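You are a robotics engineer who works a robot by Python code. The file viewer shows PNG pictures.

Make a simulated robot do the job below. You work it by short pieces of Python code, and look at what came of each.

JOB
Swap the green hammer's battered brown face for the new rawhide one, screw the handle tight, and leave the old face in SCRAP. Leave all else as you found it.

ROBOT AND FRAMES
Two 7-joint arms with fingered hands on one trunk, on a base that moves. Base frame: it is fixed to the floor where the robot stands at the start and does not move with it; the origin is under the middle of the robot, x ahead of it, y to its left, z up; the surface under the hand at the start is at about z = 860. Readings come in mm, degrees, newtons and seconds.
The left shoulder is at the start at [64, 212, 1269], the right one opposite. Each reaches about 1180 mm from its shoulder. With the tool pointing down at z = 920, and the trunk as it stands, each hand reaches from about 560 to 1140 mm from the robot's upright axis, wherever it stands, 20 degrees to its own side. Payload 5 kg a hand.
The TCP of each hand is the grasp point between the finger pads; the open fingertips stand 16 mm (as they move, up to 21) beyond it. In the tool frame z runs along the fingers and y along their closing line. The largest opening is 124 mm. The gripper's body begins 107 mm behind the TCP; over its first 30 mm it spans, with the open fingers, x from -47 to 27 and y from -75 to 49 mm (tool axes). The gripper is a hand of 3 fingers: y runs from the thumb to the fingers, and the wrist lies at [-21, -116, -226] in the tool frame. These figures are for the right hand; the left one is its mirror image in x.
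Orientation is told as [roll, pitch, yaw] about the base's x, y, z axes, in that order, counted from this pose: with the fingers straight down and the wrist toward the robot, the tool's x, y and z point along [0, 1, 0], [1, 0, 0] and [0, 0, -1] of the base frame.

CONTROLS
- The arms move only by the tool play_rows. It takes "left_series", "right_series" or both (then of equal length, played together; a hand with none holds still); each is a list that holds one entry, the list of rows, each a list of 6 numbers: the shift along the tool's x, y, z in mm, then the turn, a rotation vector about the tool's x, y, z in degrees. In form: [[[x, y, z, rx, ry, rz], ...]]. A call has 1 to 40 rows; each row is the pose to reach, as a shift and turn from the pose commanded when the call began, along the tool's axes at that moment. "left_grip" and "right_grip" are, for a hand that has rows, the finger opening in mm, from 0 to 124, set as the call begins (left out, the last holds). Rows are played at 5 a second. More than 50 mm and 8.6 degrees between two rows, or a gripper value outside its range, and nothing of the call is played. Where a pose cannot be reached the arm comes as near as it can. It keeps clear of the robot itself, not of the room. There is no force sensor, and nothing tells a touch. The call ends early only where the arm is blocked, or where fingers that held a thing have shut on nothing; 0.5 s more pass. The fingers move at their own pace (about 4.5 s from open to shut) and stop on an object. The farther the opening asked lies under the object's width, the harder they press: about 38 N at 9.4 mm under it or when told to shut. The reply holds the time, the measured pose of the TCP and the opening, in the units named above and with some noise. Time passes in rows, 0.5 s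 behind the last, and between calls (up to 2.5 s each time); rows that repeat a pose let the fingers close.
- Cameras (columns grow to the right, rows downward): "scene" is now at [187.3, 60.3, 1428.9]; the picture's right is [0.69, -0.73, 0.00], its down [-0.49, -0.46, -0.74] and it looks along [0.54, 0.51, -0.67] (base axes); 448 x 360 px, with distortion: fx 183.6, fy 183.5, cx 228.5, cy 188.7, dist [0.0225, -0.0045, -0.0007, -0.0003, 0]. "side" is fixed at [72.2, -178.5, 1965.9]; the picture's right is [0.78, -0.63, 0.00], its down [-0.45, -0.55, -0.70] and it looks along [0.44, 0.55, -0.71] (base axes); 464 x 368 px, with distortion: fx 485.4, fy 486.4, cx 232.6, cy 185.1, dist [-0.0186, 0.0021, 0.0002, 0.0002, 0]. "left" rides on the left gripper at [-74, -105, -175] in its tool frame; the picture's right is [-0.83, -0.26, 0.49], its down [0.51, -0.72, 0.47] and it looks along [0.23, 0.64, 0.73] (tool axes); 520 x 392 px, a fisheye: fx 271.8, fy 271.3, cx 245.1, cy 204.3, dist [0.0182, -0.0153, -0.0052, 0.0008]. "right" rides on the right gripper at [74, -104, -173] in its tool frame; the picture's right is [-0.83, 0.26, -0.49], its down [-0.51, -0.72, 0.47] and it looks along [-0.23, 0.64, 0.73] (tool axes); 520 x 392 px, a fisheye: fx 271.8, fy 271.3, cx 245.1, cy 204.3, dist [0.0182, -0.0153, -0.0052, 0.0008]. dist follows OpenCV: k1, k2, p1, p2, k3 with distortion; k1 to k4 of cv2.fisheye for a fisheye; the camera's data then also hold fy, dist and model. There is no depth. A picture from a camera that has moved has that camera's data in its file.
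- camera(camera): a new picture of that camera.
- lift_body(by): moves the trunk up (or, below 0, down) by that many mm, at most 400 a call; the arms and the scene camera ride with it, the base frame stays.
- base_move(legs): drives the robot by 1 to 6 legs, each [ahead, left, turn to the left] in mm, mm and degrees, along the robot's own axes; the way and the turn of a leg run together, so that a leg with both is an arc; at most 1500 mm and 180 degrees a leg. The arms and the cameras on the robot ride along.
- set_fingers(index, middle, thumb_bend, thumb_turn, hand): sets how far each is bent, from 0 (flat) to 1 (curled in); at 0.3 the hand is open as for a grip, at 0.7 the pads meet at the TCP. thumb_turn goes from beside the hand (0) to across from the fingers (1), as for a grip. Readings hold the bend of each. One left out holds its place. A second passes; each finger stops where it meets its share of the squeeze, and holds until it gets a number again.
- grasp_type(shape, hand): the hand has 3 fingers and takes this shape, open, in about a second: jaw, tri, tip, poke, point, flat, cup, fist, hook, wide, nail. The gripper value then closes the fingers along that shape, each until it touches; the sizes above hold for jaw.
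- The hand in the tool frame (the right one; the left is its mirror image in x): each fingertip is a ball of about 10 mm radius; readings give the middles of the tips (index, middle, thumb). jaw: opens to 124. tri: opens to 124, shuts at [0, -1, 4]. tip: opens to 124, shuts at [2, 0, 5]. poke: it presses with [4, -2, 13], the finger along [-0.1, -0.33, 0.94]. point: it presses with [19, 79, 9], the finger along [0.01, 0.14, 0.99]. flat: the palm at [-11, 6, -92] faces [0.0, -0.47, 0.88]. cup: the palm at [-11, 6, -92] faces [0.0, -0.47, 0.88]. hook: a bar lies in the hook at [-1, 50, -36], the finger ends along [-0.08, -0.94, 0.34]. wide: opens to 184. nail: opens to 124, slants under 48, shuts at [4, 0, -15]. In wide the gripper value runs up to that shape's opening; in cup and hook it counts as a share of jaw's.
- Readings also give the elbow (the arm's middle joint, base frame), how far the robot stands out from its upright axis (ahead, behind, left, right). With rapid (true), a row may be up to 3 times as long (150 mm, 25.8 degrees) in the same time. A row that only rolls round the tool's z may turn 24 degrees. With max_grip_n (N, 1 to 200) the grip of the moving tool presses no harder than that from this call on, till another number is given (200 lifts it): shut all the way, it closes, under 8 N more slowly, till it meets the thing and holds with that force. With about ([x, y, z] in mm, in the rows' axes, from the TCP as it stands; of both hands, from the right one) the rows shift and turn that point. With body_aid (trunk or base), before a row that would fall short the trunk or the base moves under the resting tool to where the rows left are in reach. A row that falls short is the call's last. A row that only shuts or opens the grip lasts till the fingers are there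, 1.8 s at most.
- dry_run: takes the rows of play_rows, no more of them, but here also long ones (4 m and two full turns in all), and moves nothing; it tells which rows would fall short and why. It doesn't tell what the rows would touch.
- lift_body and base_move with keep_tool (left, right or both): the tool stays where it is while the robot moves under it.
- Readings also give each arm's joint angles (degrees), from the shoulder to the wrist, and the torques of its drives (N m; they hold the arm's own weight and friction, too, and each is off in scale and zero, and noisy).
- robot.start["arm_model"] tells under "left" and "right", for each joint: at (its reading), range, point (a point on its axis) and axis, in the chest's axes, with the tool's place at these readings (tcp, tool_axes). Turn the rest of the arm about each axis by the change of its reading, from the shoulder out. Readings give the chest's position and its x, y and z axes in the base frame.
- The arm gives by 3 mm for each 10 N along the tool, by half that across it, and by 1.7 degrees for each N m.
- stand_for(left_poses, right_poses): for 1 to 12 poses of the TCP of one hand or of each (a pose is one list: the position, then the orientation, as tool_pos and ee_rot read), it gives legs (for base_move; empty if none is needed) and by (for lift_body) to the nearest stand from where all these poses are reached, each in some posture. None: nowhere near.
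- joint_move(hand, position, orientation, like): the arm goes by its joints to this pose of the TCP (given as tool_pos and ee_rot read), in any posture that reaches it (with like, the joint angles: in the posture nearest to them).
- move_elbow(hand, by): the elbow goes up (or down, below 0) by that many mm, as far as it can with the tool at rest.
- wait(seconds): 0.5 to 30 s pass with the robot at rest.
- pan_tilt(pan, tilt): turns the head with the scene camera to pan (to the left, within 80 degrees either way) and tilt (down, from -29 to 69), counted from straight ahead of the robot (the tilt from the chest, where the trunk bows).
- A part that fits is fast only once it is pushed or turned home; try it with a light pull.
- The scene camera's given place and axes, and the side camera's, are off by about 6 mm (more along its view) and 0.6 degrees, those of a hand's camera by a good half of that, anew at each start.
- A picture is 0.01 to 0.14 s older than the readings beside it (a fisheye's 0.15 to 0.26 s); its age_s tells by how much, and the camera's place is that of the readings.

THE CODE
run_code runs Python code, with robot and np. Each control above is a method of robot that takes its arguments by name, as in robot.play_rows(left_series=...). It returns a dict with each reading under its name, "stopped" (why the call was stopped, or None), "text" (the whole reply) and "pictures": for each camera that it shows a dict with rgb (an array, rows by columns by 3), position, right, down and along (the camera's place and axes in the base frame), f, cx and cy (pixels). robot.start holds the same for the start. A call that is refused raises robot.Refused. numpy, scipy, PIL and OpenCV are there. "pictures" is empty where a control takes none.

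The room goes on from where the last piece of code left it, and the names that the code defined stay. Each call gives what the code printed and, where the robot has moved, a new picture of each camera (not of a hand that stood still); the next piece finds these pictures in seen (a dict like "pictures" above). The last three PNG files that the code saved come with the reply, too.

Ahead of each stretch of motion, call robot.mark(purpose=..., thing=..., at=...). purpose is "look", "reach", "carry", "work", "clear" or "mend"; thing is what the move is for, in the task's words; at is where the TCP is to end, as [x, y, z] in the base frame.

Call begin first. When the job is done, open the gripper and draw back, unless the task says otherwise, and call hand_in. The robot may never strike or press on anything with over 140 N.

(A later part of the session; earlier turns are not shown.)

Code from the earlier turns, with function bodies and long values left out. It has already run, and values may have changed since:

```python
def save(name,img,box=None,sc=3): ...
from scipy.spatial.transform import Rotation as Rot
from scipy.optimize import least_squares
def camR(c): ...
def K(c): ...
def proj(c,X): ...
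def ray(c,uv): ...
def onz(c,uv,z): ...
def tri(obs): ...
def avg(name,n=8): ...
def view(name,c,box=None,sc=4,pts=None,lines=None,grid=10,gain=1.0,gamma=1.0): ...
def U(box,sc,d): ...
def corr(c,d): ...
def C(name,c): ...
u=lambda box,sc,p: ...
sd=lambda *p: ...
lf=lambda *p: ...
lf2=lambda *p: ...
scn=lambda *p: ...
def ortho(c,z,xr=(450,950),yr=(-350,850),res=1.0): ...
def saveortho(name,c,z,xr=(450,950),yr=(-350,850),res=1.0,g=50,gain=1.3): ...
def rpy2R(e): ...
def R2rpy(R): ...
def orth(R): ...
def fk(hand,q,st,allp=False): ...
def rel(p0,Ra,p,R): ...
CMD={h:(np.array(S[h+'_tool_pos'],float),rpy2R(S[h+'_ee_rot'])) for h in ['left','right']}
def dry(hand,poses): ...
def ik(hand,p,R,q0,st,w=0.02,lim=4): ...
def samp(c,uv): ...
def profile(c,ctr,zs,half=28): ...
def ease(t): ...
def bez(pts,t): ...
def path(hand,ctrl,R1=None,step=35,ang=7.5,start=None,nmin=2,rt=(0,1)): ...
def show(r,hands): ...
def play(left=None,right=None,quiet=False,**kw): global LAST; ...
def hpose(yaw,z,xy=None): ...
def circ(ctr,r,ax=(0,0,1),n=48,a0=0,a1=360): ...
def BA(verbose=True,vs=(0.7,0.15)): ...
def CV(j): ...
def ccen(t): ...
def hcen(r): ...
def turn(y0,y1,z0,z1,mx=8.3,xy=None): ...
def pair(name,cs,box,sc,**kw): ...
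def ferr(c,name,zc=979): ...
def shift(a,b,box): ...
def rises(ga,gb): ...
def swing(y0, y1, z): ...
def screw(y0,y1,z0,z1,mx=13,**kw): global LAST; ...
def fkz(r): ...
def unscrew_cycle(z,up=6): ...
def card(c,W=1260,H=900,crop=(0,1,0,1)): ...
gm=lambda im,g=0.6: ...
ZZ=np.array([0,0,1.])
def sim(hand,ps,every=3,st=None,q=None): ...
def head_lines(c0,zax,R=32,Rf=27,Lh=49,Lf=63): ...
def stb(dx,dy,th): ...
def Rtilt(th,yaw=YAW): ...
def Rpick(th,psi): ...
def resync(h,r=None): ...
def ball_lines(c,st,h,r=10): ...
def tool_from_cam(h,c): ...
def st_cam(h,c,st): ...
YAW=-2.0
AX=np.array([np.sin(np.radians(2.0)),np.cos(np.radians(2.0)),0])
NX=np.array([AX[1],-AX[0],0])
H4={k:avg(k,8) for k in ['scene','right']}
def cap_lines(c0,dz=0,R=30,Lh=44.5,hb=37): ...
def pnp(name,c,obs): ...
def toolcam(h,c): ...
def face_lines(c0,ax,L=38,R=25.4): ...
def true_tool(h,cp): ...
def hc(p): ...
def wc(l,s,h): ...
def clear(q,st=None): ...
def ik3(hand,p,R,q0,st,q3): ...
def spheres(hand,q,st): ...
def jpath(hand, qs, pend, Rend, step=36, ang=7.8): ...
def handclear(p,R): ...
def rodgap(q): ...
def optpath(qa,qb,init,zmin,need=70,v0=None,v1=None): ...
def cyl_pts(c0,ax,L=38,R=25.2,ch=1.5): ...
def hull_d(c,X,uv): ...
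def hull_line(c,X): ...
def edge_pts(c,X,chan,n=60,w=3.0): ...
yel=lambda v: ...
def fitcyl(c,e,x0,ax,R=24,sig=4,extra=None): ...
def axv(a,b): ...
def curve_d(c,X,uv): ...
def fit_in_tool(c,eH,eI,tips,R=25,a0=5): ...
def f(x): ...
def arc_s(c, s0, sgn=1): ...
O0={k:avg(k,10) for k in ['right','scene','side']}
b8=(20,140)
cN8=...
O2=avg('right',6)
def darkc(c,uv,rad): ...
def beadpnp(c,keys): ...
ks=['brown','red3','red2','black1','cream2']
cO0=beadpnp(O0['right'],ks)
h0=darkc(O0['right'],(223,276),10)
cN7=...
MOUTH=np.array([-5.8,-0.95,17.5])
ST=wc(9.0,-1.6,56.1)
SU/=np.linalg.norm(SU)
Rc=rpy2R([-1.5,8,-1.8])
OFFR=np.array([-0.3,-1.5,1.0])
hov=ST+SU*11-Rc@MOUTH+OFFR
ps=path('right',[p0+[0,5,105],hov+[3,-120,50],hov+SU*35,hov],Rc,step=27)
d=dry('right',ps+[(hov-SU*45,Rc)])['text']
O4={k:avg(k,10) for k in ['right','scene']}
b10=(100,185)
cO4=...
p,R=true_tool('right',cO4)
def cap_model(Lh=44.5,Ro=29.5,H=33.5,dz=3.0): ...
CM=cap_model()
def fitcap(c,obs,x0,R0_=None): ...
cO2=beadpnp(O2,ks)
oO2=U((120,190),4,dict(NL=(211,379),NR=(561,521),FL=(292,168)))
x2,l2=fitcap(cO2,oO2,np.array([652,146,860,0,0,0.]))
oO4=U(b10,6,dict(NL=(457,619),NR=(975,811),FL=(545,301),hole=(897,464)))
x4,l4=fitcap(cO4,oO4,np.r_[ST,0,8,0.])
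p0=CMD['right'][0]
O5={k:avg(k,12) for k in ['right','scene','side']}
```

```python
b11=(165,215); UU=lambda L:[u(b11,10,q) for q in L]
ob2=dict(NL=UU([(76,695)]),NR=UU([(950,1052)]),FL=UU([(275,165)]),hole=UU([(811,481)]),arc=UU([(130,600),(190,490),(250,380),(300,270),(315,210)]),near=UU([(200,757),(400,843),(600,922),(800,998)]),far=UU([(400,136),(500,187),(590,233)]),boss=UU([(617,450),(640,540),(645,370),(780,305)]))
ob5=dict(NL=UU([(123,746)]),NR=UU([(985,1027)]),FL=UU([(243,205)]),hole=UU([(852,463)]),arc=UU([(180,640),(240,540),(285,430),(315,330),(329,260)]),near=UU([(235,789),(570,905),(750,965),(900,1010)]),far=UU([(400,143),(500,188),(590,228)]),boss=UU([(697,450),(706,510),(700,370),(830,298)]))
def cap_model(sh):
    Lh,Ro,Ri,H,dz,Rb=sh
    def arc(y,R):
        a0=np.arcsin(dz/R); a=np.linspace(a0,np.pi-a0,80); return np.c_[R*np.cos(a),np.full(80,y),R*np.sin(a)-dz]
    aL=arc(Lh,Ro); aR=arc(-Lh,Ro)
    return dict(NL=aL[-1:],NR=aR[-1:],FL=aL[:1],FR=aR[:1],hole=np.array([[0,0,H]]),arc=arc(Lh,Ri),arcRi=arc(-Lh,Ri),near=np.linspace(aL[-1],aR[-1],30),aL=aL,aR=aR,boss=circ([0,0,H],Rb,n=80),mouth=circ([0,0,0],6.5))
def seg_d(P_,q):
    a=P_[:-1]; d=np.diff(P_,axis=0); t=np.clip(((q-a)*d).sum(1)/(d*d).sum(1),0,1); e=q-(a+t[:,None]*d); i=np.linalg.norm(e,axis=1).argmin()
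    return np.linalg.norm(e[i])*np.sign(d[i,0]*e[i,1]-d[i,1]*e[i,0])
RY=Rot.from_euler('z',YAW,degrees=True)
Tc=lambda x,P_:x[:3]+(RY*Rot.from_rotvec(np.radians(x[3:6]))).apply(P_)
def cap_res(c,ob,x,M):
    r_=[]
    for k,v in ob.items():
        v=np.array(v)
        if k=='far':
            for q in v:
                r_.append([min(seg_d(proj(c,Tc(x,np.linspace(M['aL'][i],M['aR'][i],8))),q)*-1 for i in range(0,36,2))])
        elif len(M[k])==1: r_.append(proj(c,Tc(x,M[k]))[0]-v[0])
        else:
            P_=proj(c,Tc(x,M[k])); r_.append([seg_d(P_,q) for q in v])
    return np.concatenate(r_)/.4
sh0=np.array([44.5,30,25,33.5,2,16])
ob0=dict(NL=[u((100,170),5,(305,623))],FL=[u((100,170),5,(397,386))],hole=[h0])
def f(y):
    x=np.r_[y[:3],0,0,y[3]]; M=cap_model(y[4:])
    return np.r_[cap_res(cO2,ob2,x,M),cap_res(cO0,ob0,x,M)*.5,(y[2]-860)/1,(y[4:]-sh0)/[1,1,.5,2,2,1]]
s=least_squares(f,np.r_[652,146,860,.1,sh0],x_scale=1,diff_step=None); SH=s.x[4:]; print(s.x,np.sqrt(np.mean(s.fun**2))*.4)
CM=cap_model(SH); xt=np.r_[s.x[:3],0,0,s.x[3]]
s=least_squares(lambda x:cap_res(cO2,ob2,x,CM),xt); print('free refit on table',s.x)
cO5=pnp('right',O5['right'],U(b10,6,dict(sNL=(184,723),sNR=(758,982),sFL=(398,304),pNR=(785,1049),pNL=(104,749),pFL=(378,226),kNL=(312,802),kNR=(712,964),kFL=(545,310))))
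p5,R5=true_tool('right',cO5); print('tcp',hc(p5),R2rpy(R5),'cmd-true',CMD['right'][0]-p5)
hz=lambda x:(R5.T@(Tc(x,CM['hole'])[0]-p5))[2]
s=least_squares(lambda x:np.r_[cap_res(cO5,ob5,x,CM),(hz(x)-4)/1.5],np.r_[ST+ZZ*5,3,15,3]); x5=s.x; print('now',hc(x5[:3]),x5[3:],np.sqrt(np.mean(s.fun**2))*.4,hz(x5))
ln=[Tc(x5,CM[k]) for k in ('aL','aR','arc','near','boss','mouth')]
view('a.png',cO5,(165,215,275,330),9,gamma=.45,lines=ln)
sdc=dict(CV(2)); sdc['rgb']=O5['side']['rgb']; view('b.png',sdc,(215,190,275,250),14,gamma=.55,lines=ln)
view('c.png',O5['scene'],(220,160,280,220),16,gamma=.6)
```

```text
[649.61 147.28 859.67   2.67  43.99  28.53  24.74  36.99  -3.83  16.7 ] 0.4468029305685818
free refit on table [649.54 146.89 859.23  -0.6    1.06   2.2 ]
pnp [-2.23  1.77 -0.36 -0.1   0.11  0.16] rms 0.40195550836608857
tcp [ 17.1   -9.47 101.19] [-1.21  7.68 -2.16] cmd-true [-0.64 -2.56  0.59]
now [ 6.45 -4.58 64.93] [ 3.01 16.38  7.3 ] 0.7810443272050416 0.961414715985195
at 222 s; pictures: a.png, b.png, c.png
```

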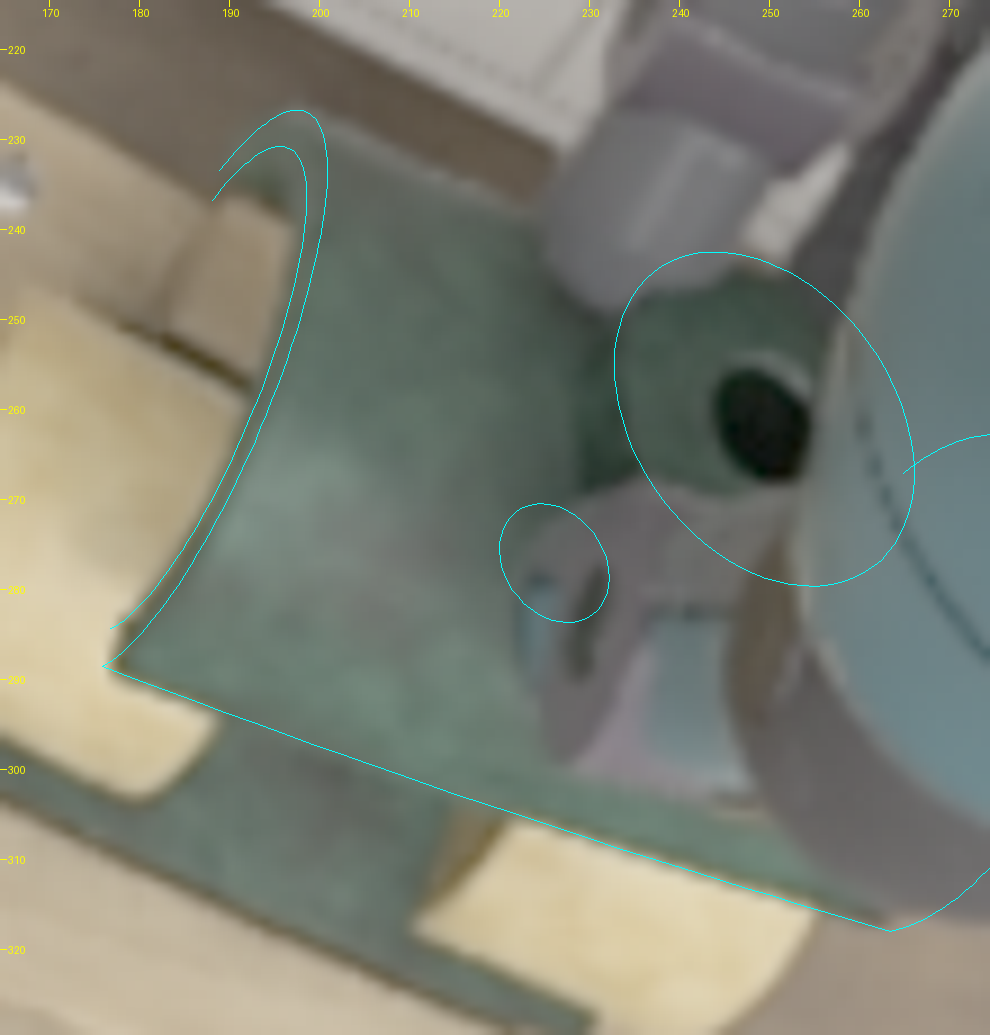

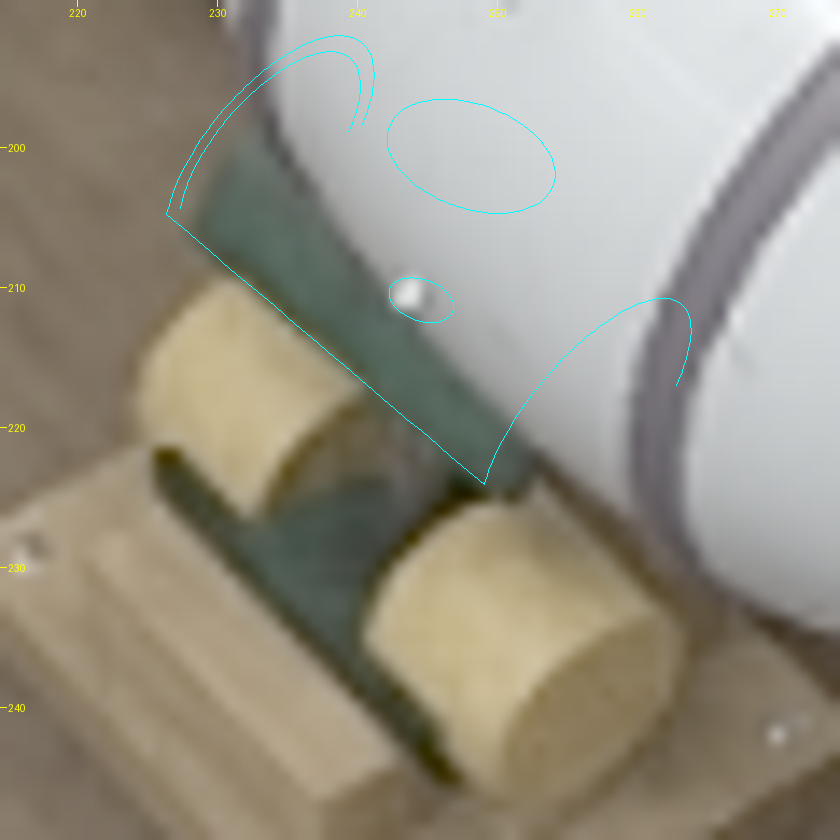

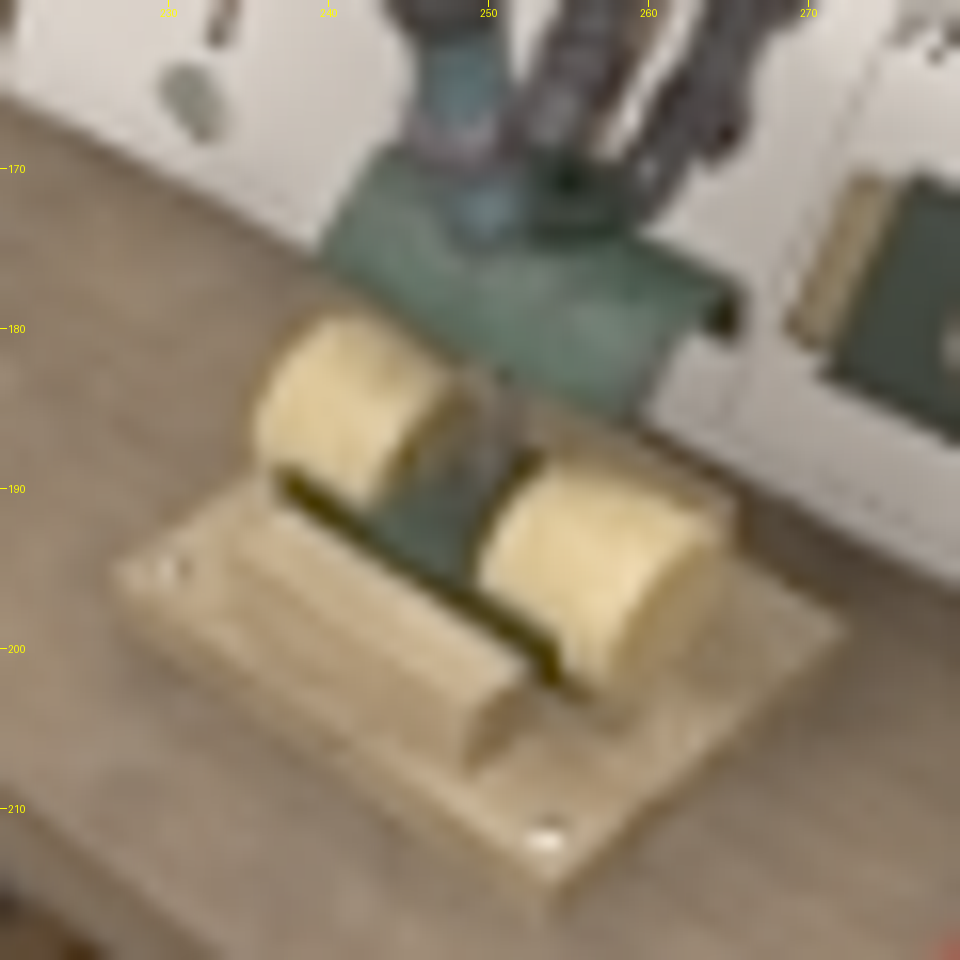

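```python
def cap_res(c,ob,x,M):
    r_=[]
    for k,v in ob.items():
        v=np.array(v)
        if k=='far':
            for q in v:
                ds=[]
                for i in range(0,30,1):
                    P_=proj(c,Tc(x,np.linspace(M['aL'][i],M['aR'][i],8))); ds.append(np.interp(q[0],P_[:,0],P_[:,1])-q[1])
                r_.append([min(ds)*.9])
        elif len(M[k])==1: r_.append(proj(c,Tc(x,M[k]))[0]-v[0])
        else:
            P_=proj(c,Tc(x,M[k])); r_.append([seg_d(P_,q) for q in v])
    return np.concatenate(r_)/.4
b12=(200,190)
obS=dict(NL=[u(b12,5,(556,635))],NR=[u(b12,5,(688,759))],FR=[u(b12,5,(771,689))],hole=[u(b12,5,(672,625))])
def f(y):
    x=np.r_[y[:3],0,0,y[3]]; M=cap_model(y[4:])
    return np.r_[cap_res(cO2,ob2,x,M),cap_res(cO0,ob0,x,M)*.7,cap_res(CV(2),obS,x,M),(y[2]-860)/1,(y[4:]-sh0)/[1,1,.5,2,1,1]]
s=least_squares(f,np.r_[652,146,860,.1,sh0]); SH=s.x[4:]; print(s.x,np.sqrt(np.mean(s.fun**2))*.4)
CM=cap_model(SH); xt=np.r_[s.x[:3],0,0,s.x[3]]
s=least_squares(lambda x:np.r_[cap_res(cO2,ob2,x,CM),cap_res(CV(2),obS,x,CM)],xt); print('free refit on table',s.x)
b13=(215,190); b14=(220,160)
ob5s=dict(NL=[u(b13,14,(186,240))],NR=[u(b13,14,(516,503))],near=[u(b13,14,q) for q in ((240,285),(360,385))])
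ob5c=dict(NL=[u(b14,16,(312,260))],NR=[u(b14,16,(628,425))],FR=[u(b14,16,(738,338))],hole=[u(b14,16,(570,181))])
cS5=pnp('scene',O5['scene'],U(b14,16,dict(sNR=(545,835),pNL=(106,572),pFR=(852,633),sNL=(166,575),kNR=(468,715))))
s=least_squares(lambda x:np.r_[cap_res(cO5,ob5,x,CM),cap_res(CV(2),ob5s,x,CM)*1.3,cap_res(cS5,ob5c,x,CM)*1.3],np.r_[ST+ZZ*5,3,15,3]); x5=s.x; print('now',hc(x5[:3]),x5[3:],np.sqrt(np.mean(s.fun**2))*.4,hz(x5))
ln=[Tc(x5,CM[k]) for k in ('aL','aR','arc','near','boss','mouth')]+[np.array([ST,ST-SU*53])]
view('a.png',cO5,(165,215,275,330),8,gamma=.45,lines=ln)
view('b.png',sdc,(215,190,275,250),14,gamma=.55,lines=ln)
view('c.png',cS5,(220,160,280,220),14,gamma=.6,lines=ln)
```

```text
[651.24 146.06 857.18   2.83  44.56  29.11  24.86  36.59  -2.4   16.92] 0.5654096648146788
free refit on table [651.41 145.65 856.27  -0.44   1.08   2.38]
pnp [ 0.43 -0.16  1.14 -0.    0.02 -0.08] rms 0.21017895743174964
now [ 8.49 -2.76 61.58] [ 2.61 15.26  7.57] 0.9422166352498927 4.320105307386067
at 222 s; pictures: a.png, b.png, c.png
```

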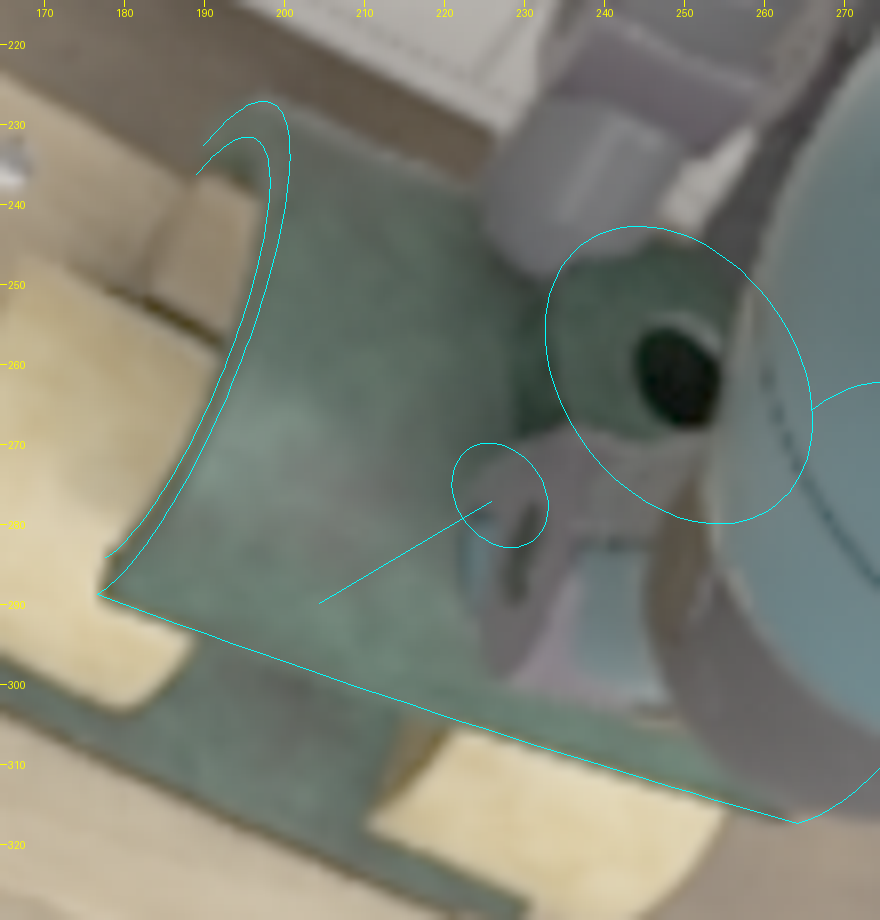

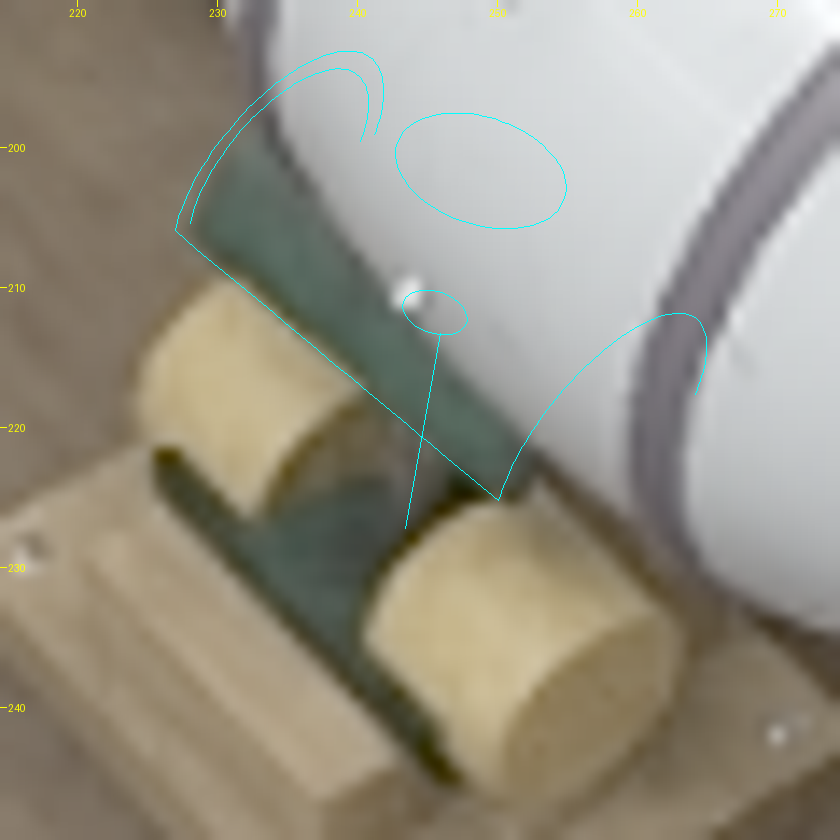

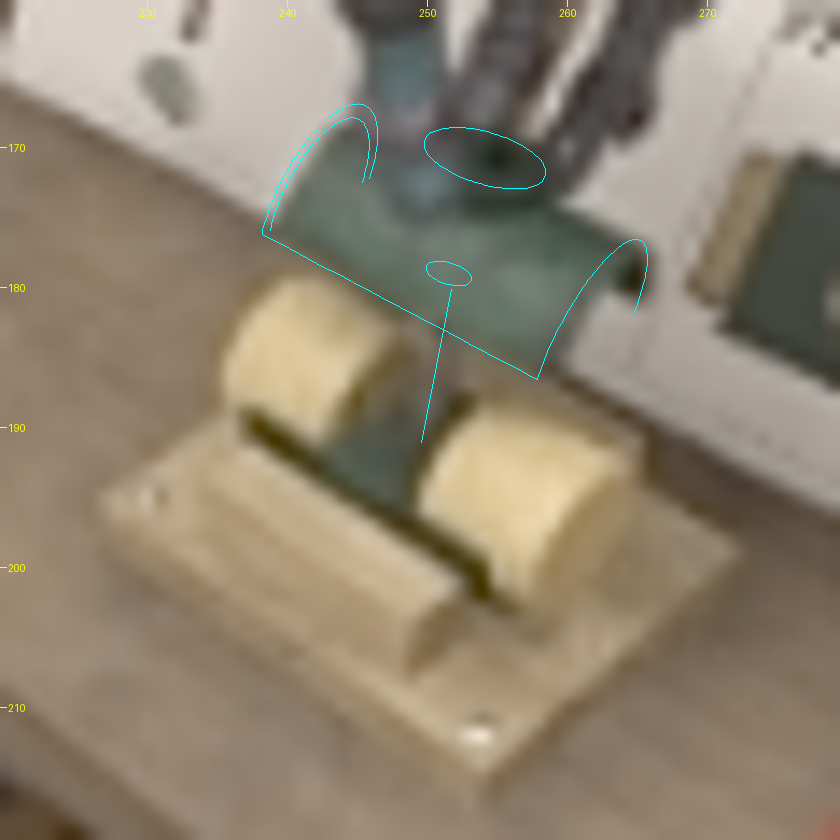

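```python
def about_world(hand,pt,rv,shift=(0,0,0),n=3):
    p0,Ra=CMD[hand]; out=[]
    for i in range(1,n+1):
        t=ease(i/n); Q_=Rot.from_rotvec(np.radians(rv)*t).as_matrix(); out.append((pt+Q_@(p0-pt)+np.array(shift)*t,Q_@Ra))
    return out
MOUTH=R5.T@(x5[:3]-p5); print(MOUTH)
mouth=lambda:CMD['right'][0]+CMD['right'][1]@MOUTH
Rnow=RY*Rot.from_rotvec(np.radians([3,14.2,6.5])); Rwant=RY*Rot.from_rotvec(np.radians([-1,9.2,0]))
rv=np.degrees((Rwant*Rnow.inv()).as_rotvec())
ps=about_world('right',mouth(),rv,NX*.7-AX*.3-SU*1.5)
d=dry('right',ps+[(ps[-1][0]-SU*58,ps[-1][1])])['text']; print(d); assert d.startswith('every')
r=play(right=ps)
O6={k:avg(k,12) for k in ['right','scene','side']}
view('a.png',O6['right'],(100,185,300,375),6,gamma=.55)
pair('b.png',[O5['right'],O6['right']],(165,215,275,330),6,gamma=.45)
view('c.png',O6['scene'],(220,160,280,220),16,gamma=.6)
```

```text
[-5.88 -3.23 40.54]
every row is in reach
right fingertips at the last pose, as now bent (base frame): [[671.0, 503.0, 940.0], [673.0, 477.0, 942.0], [632.0, 498.0, 945.0]]
right pos [665.0, 496.5, 1003.9] cmd [ 662.6  495.4 1004.8] rot [-5.5, 2.9, -8.7] cmd [-5.7  2.7 -8.3] w 22.8
  tips [[9.9, 16.2, 3.8], [-16.5, 21.3, 4.2], [-0.8, -22.2, 1.5]] bend [0.67, 0.63, 0.6, 1.0] 
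  q [111.9, -16.4, -91.4, 71.9, 54.4, -97.1, 93.4] tau [45.22, -5.2, 20.42, 0.98, -1.8, -0.28, 0.08] elbow [515.5, 73.9, 1246.9]
t 223.0 stopped None chest [47.2, 114.7, 1277.9]
at 223 s; pictures: scene, right, side, a.png, b.png, c.png
```

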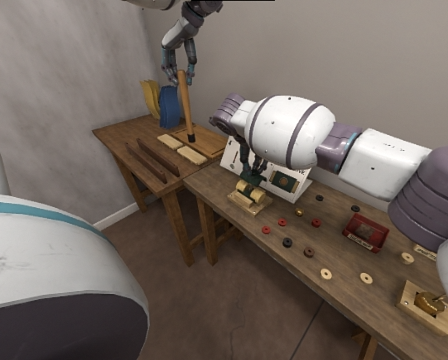

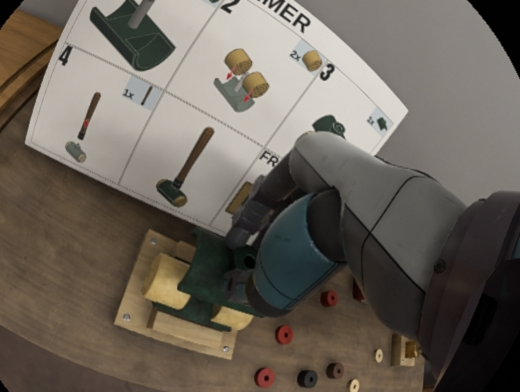

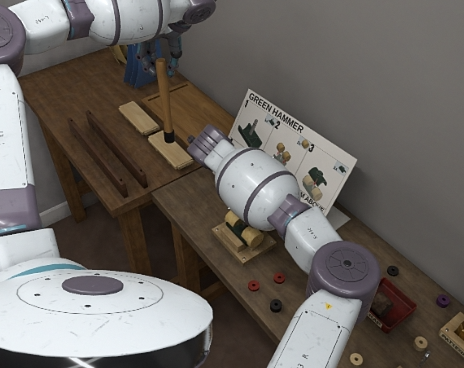

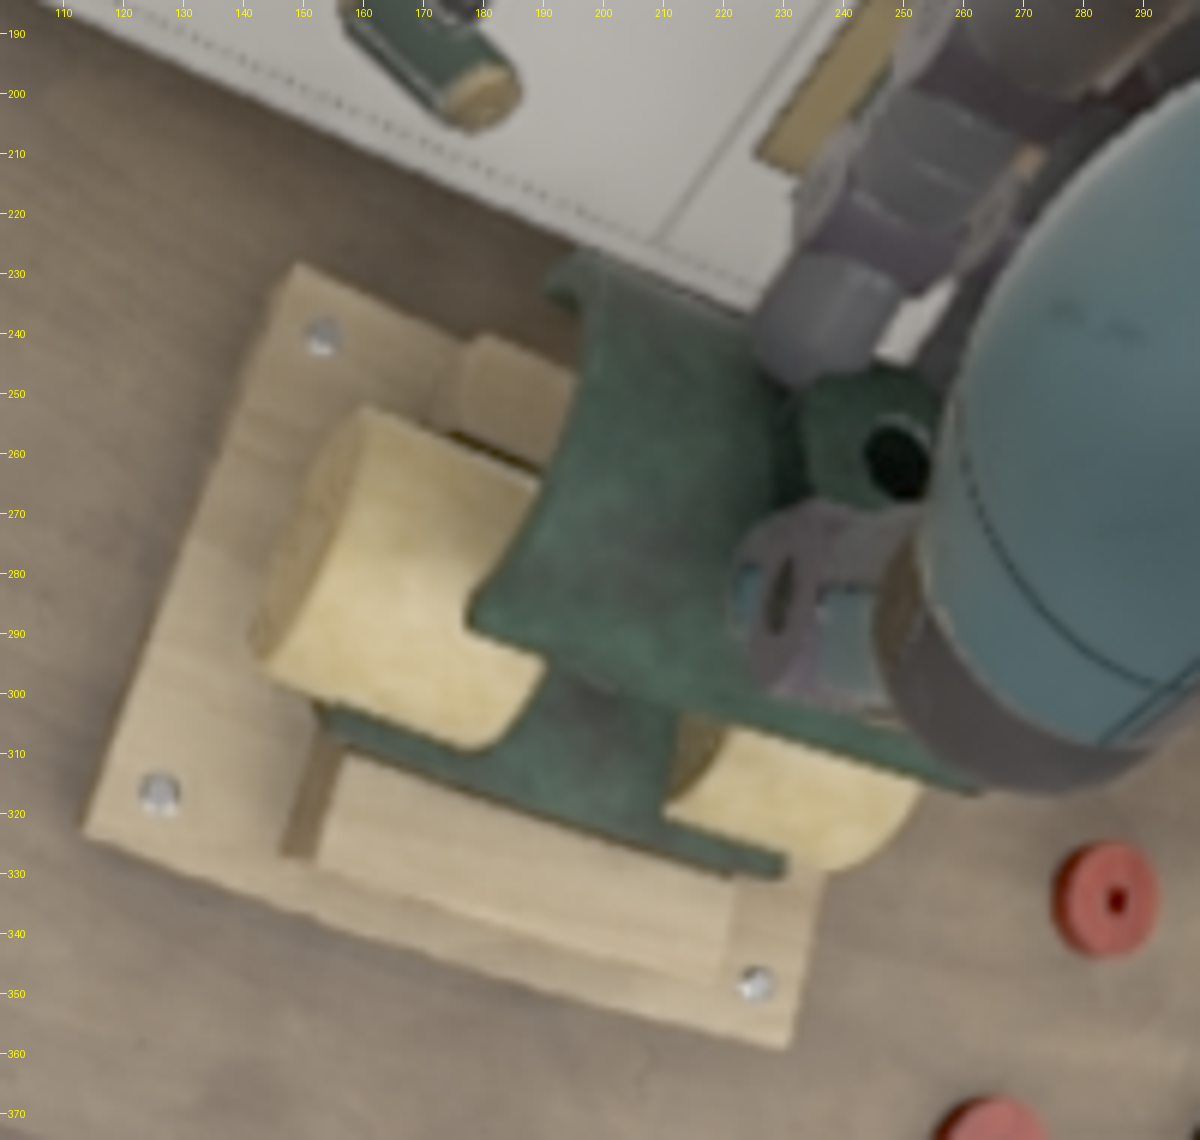

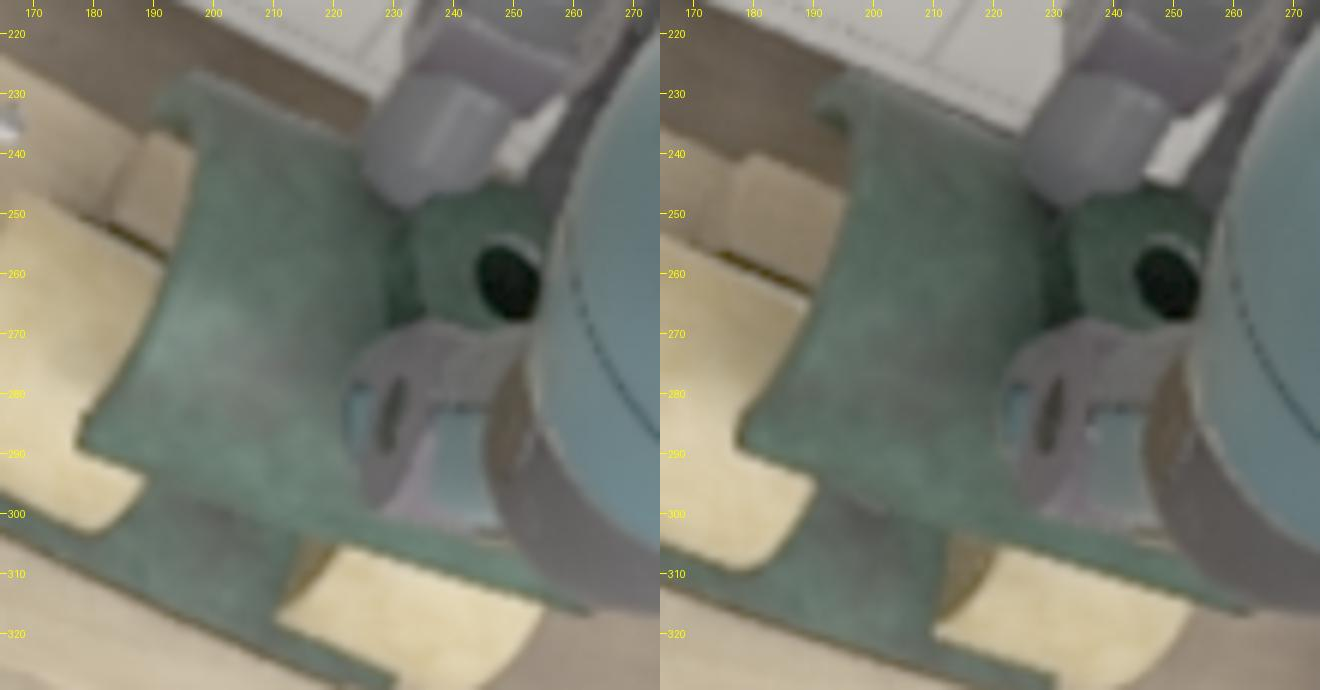

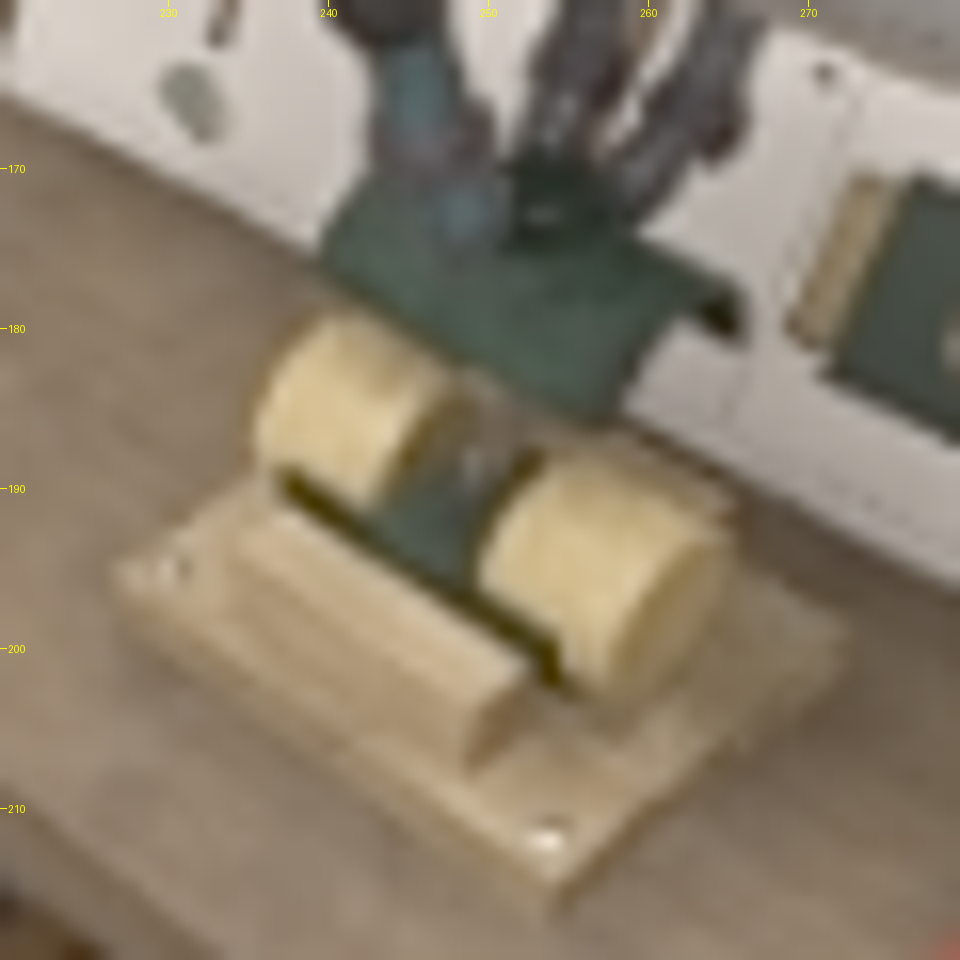

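```python
cO6=pnp('right',O6['right'],U(b10,6,dict(sNL=(160,793),sNR=(756,985),sFL=(323,337),pNR=(790,1049),pNL=(81,833),pFL=(297,260),kNL=(317,865),kNR=(722,975),kFL=(482,332))))
p6,R6=true_tool('right',cO6); m=p6+R6@MOUTH; print('tcp',hc(p6),R2rpy(R6),'cmd-true',CMD['right'][0]-p6)
a=(m-ST)@SU; print('mouth',hc(m),'above',a,'axis',hc(ST+SU*a))
# screws only, to see the spread
for c_,o_ in ((O5['right'],dict(sNL=(184,723),sNR=(758,982),sFL=(398,304),red2=(1156,941))),(O6['right'],dict(sNL=(160,793),sNR=(756,985),sFL=(323,337),red2=(1117,900)))):
    p_,R_=true_tool('right',pnp('right',c_,U(b10,6,o_))); print(hc(p_+R_@MOUTH))
print('rim R corner',[hc(onz(c_,q,909.8)) for c_,q in ((cO6,u(b10,6,(790,858))),(cO5,u(b10,6,(790,858))),(cN8,u(b8,5,(770,686))),(cN7,u((40,140),5,(834,676))))])
x6=np.r_[m,np.degrees((RY.inv()*Rot.from_matrix(R6@R5.T)*RY*Rot.from_rotvec(np.radians(x5[3:]))).as_rotvec())]; print(x6[3:])
ln=[Tc(x6,CM[k]) for k in ('aL','aR','near','boss','mouth')]+[np.array([ST,ST-SU*53])]
sdc=dict(CV(2)); sdc['rgb']=O6['side']['rgb']; view('b.png',sdc,(215,190,275,250),14,gamma=.55,lines=ln)
c_=dict(cS5); c_['rgb']=O6['scene']['rgb']; view('c.png',c_,(220,160,280,220),14,gamma=.6,lines=ln)
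```

```text
pnp [-1.38  0.2  -1.44 -0.16  0.18  0.14] rms 0.4649333502469649
tcp [ 15.85 -12.21 100.06] [-5.55  2.78 -8.96] cmd-true [-1.59 -3.29  0.26]
mouth [ 9.55 -3.14 60.48] above 4.444811250415203 axis [ 9.71 -1.68 60.49]
pnp [-1.25  1.7   0.44 -0.1  -0.1   0.05] rms 0.07512807270988554
[ 8.96 -2.43 61.08]
pnp [-0.56  0.92 -0.82 -0.04 -0.03 -0.  ] rms 0.11799952971735286
[ 9.75 -2.66 59.93]
rim R corner [array([-26.12,  44.73,   5.3 ]), array([-26.34,  44.61,   5.3 ]), array([-24.74,  43.63,   5.3 ]), array([-24.95,  43.78,   5.3 ])]
[-1.43 10.77  0.69]
at 223 s; pictures: b.png, c.png
```

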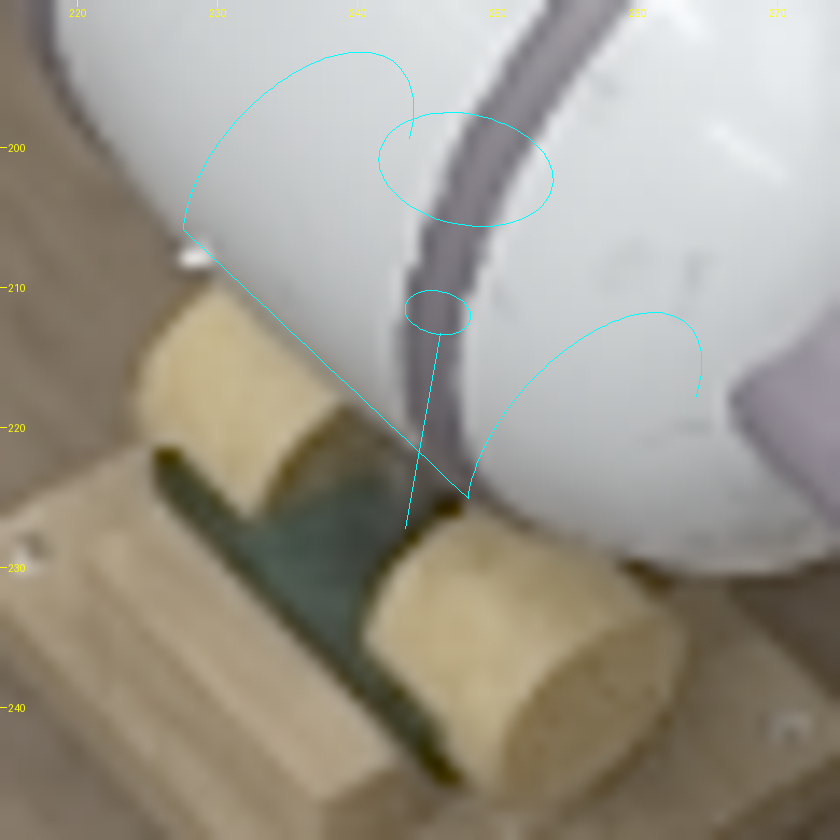

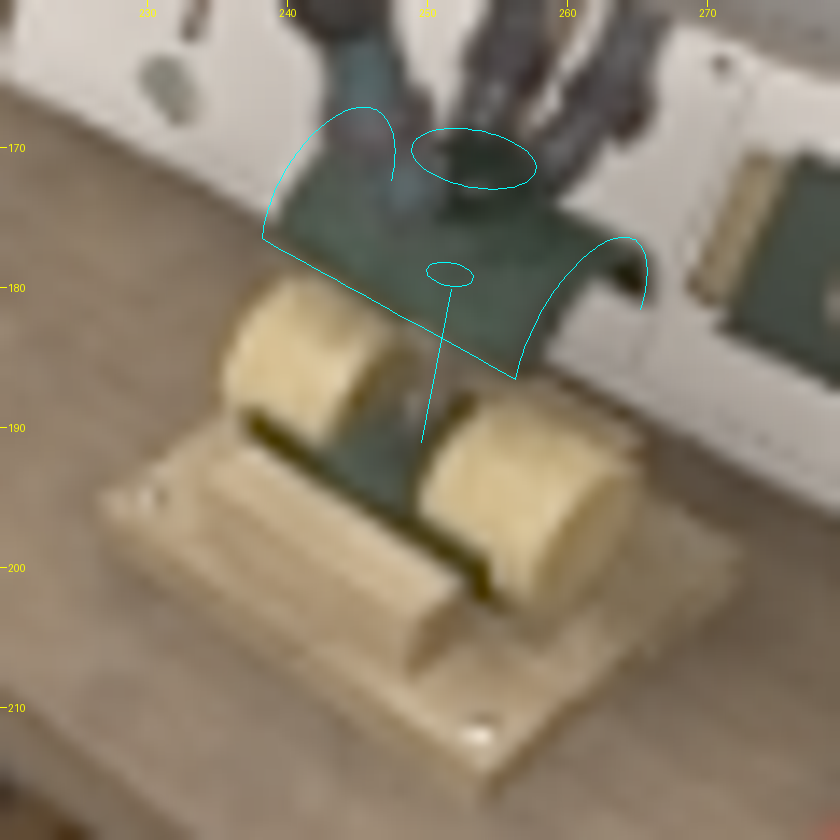

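```python
robot.mark(purpose='carry',thing="upper half of the green hammer's head",at=[652,493,947])
p0,Rk=CMD['right']; p0=p0-AX*.7-NX*.5
r=play(right=[(p0-SU*a,Rk) for a in (1,3,5,7,9)])
O7={k:avg(k,8) for k in ['right']}
print(tool_from_cam('right',O6['right'])[0],tool_from_cam('right',O7['right'])[0])
pair('b.png',[O6['right'],O7['right']],(110,205,280,365),4.2,gamma=.5)
```

```text
right pos [665.2, 496.9, 999.1] cmd [660.6 494.6 995.9] rot [-5.7, 2.5, -8.7] cmd [-5.7  2.7 -8.3] w 22.8
  tips [[9.9, 16.2, 3.8], [-16.1, 21.9, 3.9], [-0.8, -22.2, 1.5]] bend [0.67, 0.63, 0.6, 1.0] 
  q [111.8, -16.5, -92.0, 71.9, 54.2, -97.0, 93.7] tau [35.75, -6.01, 16.29, 1.94, 0.34, -0.11, -0.03] elbow [513.2, 70.8, 1248.3]
t 224.4 stopped None chest [45.0, 114.0, 1277.6]
[ 665.39  494.95 1004.43] [ 662.66  495.25 1000.84]
at 224 s; pictures: scene, right, side, b.png
```

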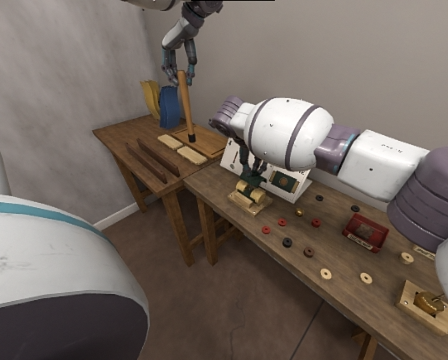

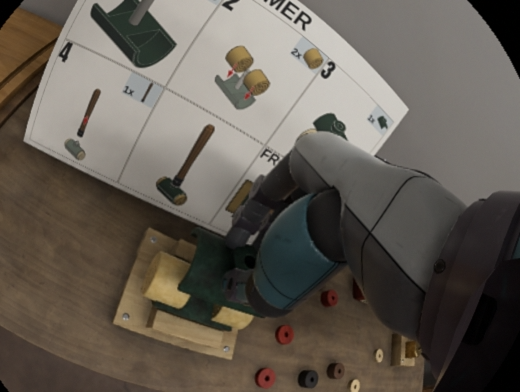

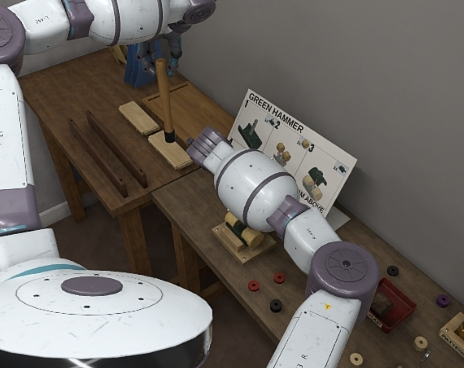

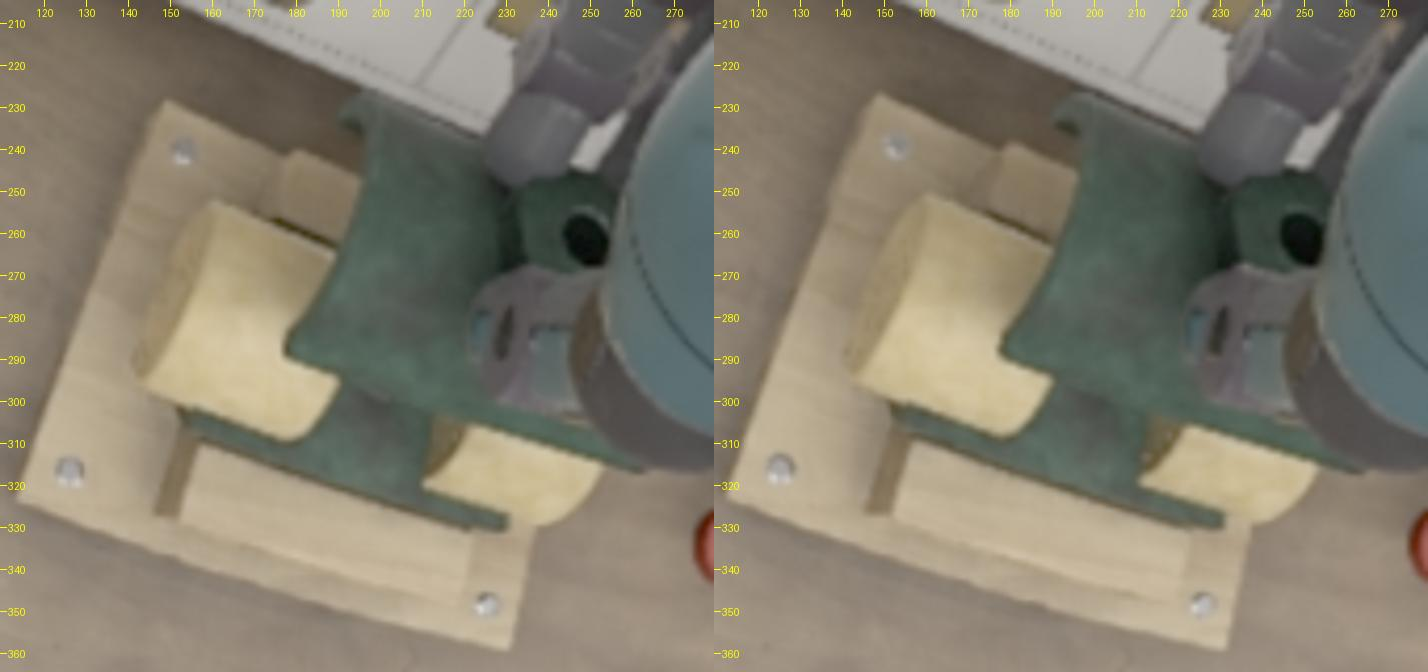

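```python
def track(ca,cb,obs,w=6):
    out={}
    for k,q in obs.items():
        x,y=int(round(q[0])),int(round(q[1])); out[k]=np.array(q)+shift(ca,cb,(x-w,y-w,x+w+1,y+w+1))[:2]
    return out
o6=U(b10,6,dict(sNL=(160,793),sNR=(756,985),sFL=(323,337),red2=(1117,900)))
o6['red1']=darkc(O6['right'],(266,378),7)
def where(c,o):
    cc=pnp('right',c,o); p_,R_=true_tool('right',cc); print('tcp',hc(p_),'mouth',hc(p_+R_@MOUTH),'cmd-true',CMD['right'][0]-p_); return cc,p_,R_
where(O6['right'],o6); o7=track(O6['right'],O7['right'],o6); where(O7['right'],o7)
print('cap in hand px',shift(O6['right'],O7['right'],(243,254,254,268))[:2],shift(O6['right'],O7['right'],(174,284,184,292))[:2])
g={k:avg(k,16) for k in ['scene','side']}
pair('a.png',[O0['scene'],g['scene']],(232,168,268,206),18,gamma=.5)
pair('b.png',[O0['side'],g['side']],(222,205,258,243),18,gamma=.5)
```

```text
pnp [-0.6   1.05 -0.71 -0.01 -0.03 -0.02] rms 0.12811173604731768
tcp [ 16.08 -11.67  99.38] mouth [ 9.8  -2.64 59.79] cmd-true [-3.77 -3.54 -7.94]
pnp [0.03 0.67 1.39 0.05 0.05 0.  ] rms 0.19856059872429108
tcp [ 15.22 -10.6   94.94] mouth [ 9.19 -1.26 55.39] cmd-true [-2.87 -2.5  -3.51]
cap in hand px [ 0.63 -0.67] [0.47 0.11]
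at 224 s; pictures: a.png, b.png
```

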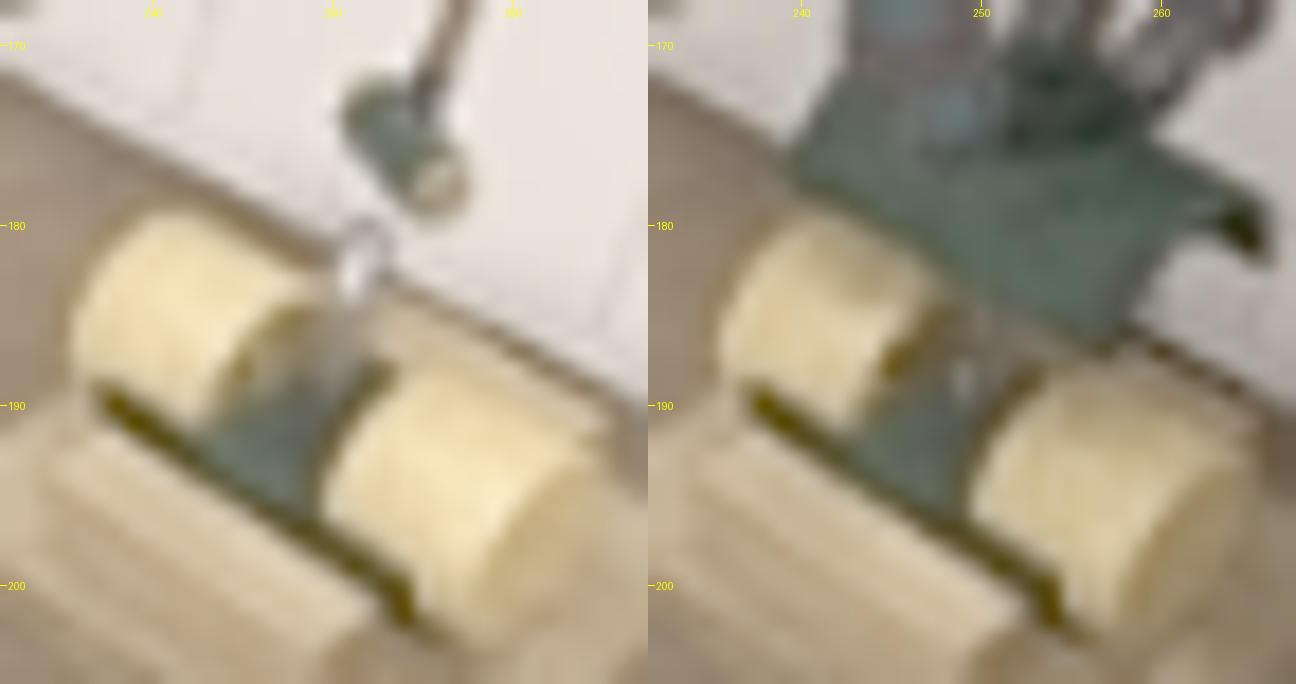

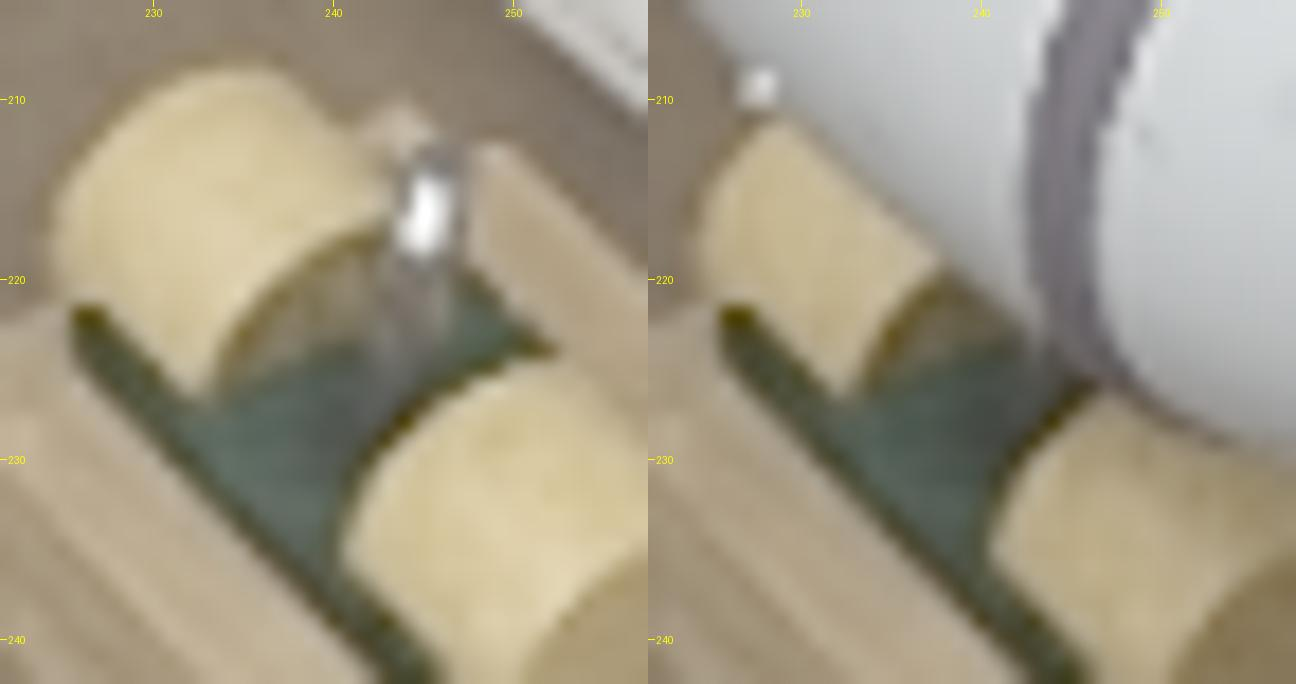

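```python
view('a.png',H4['right'],(165,215,275,330),10,gamma=.42)
O7['right']=avg('right',16)
view('b.png',O7['right'],(140,215,275,340),9,gamma=.42)
```

```text
at 224 s; pictures: a.png, b.png
```

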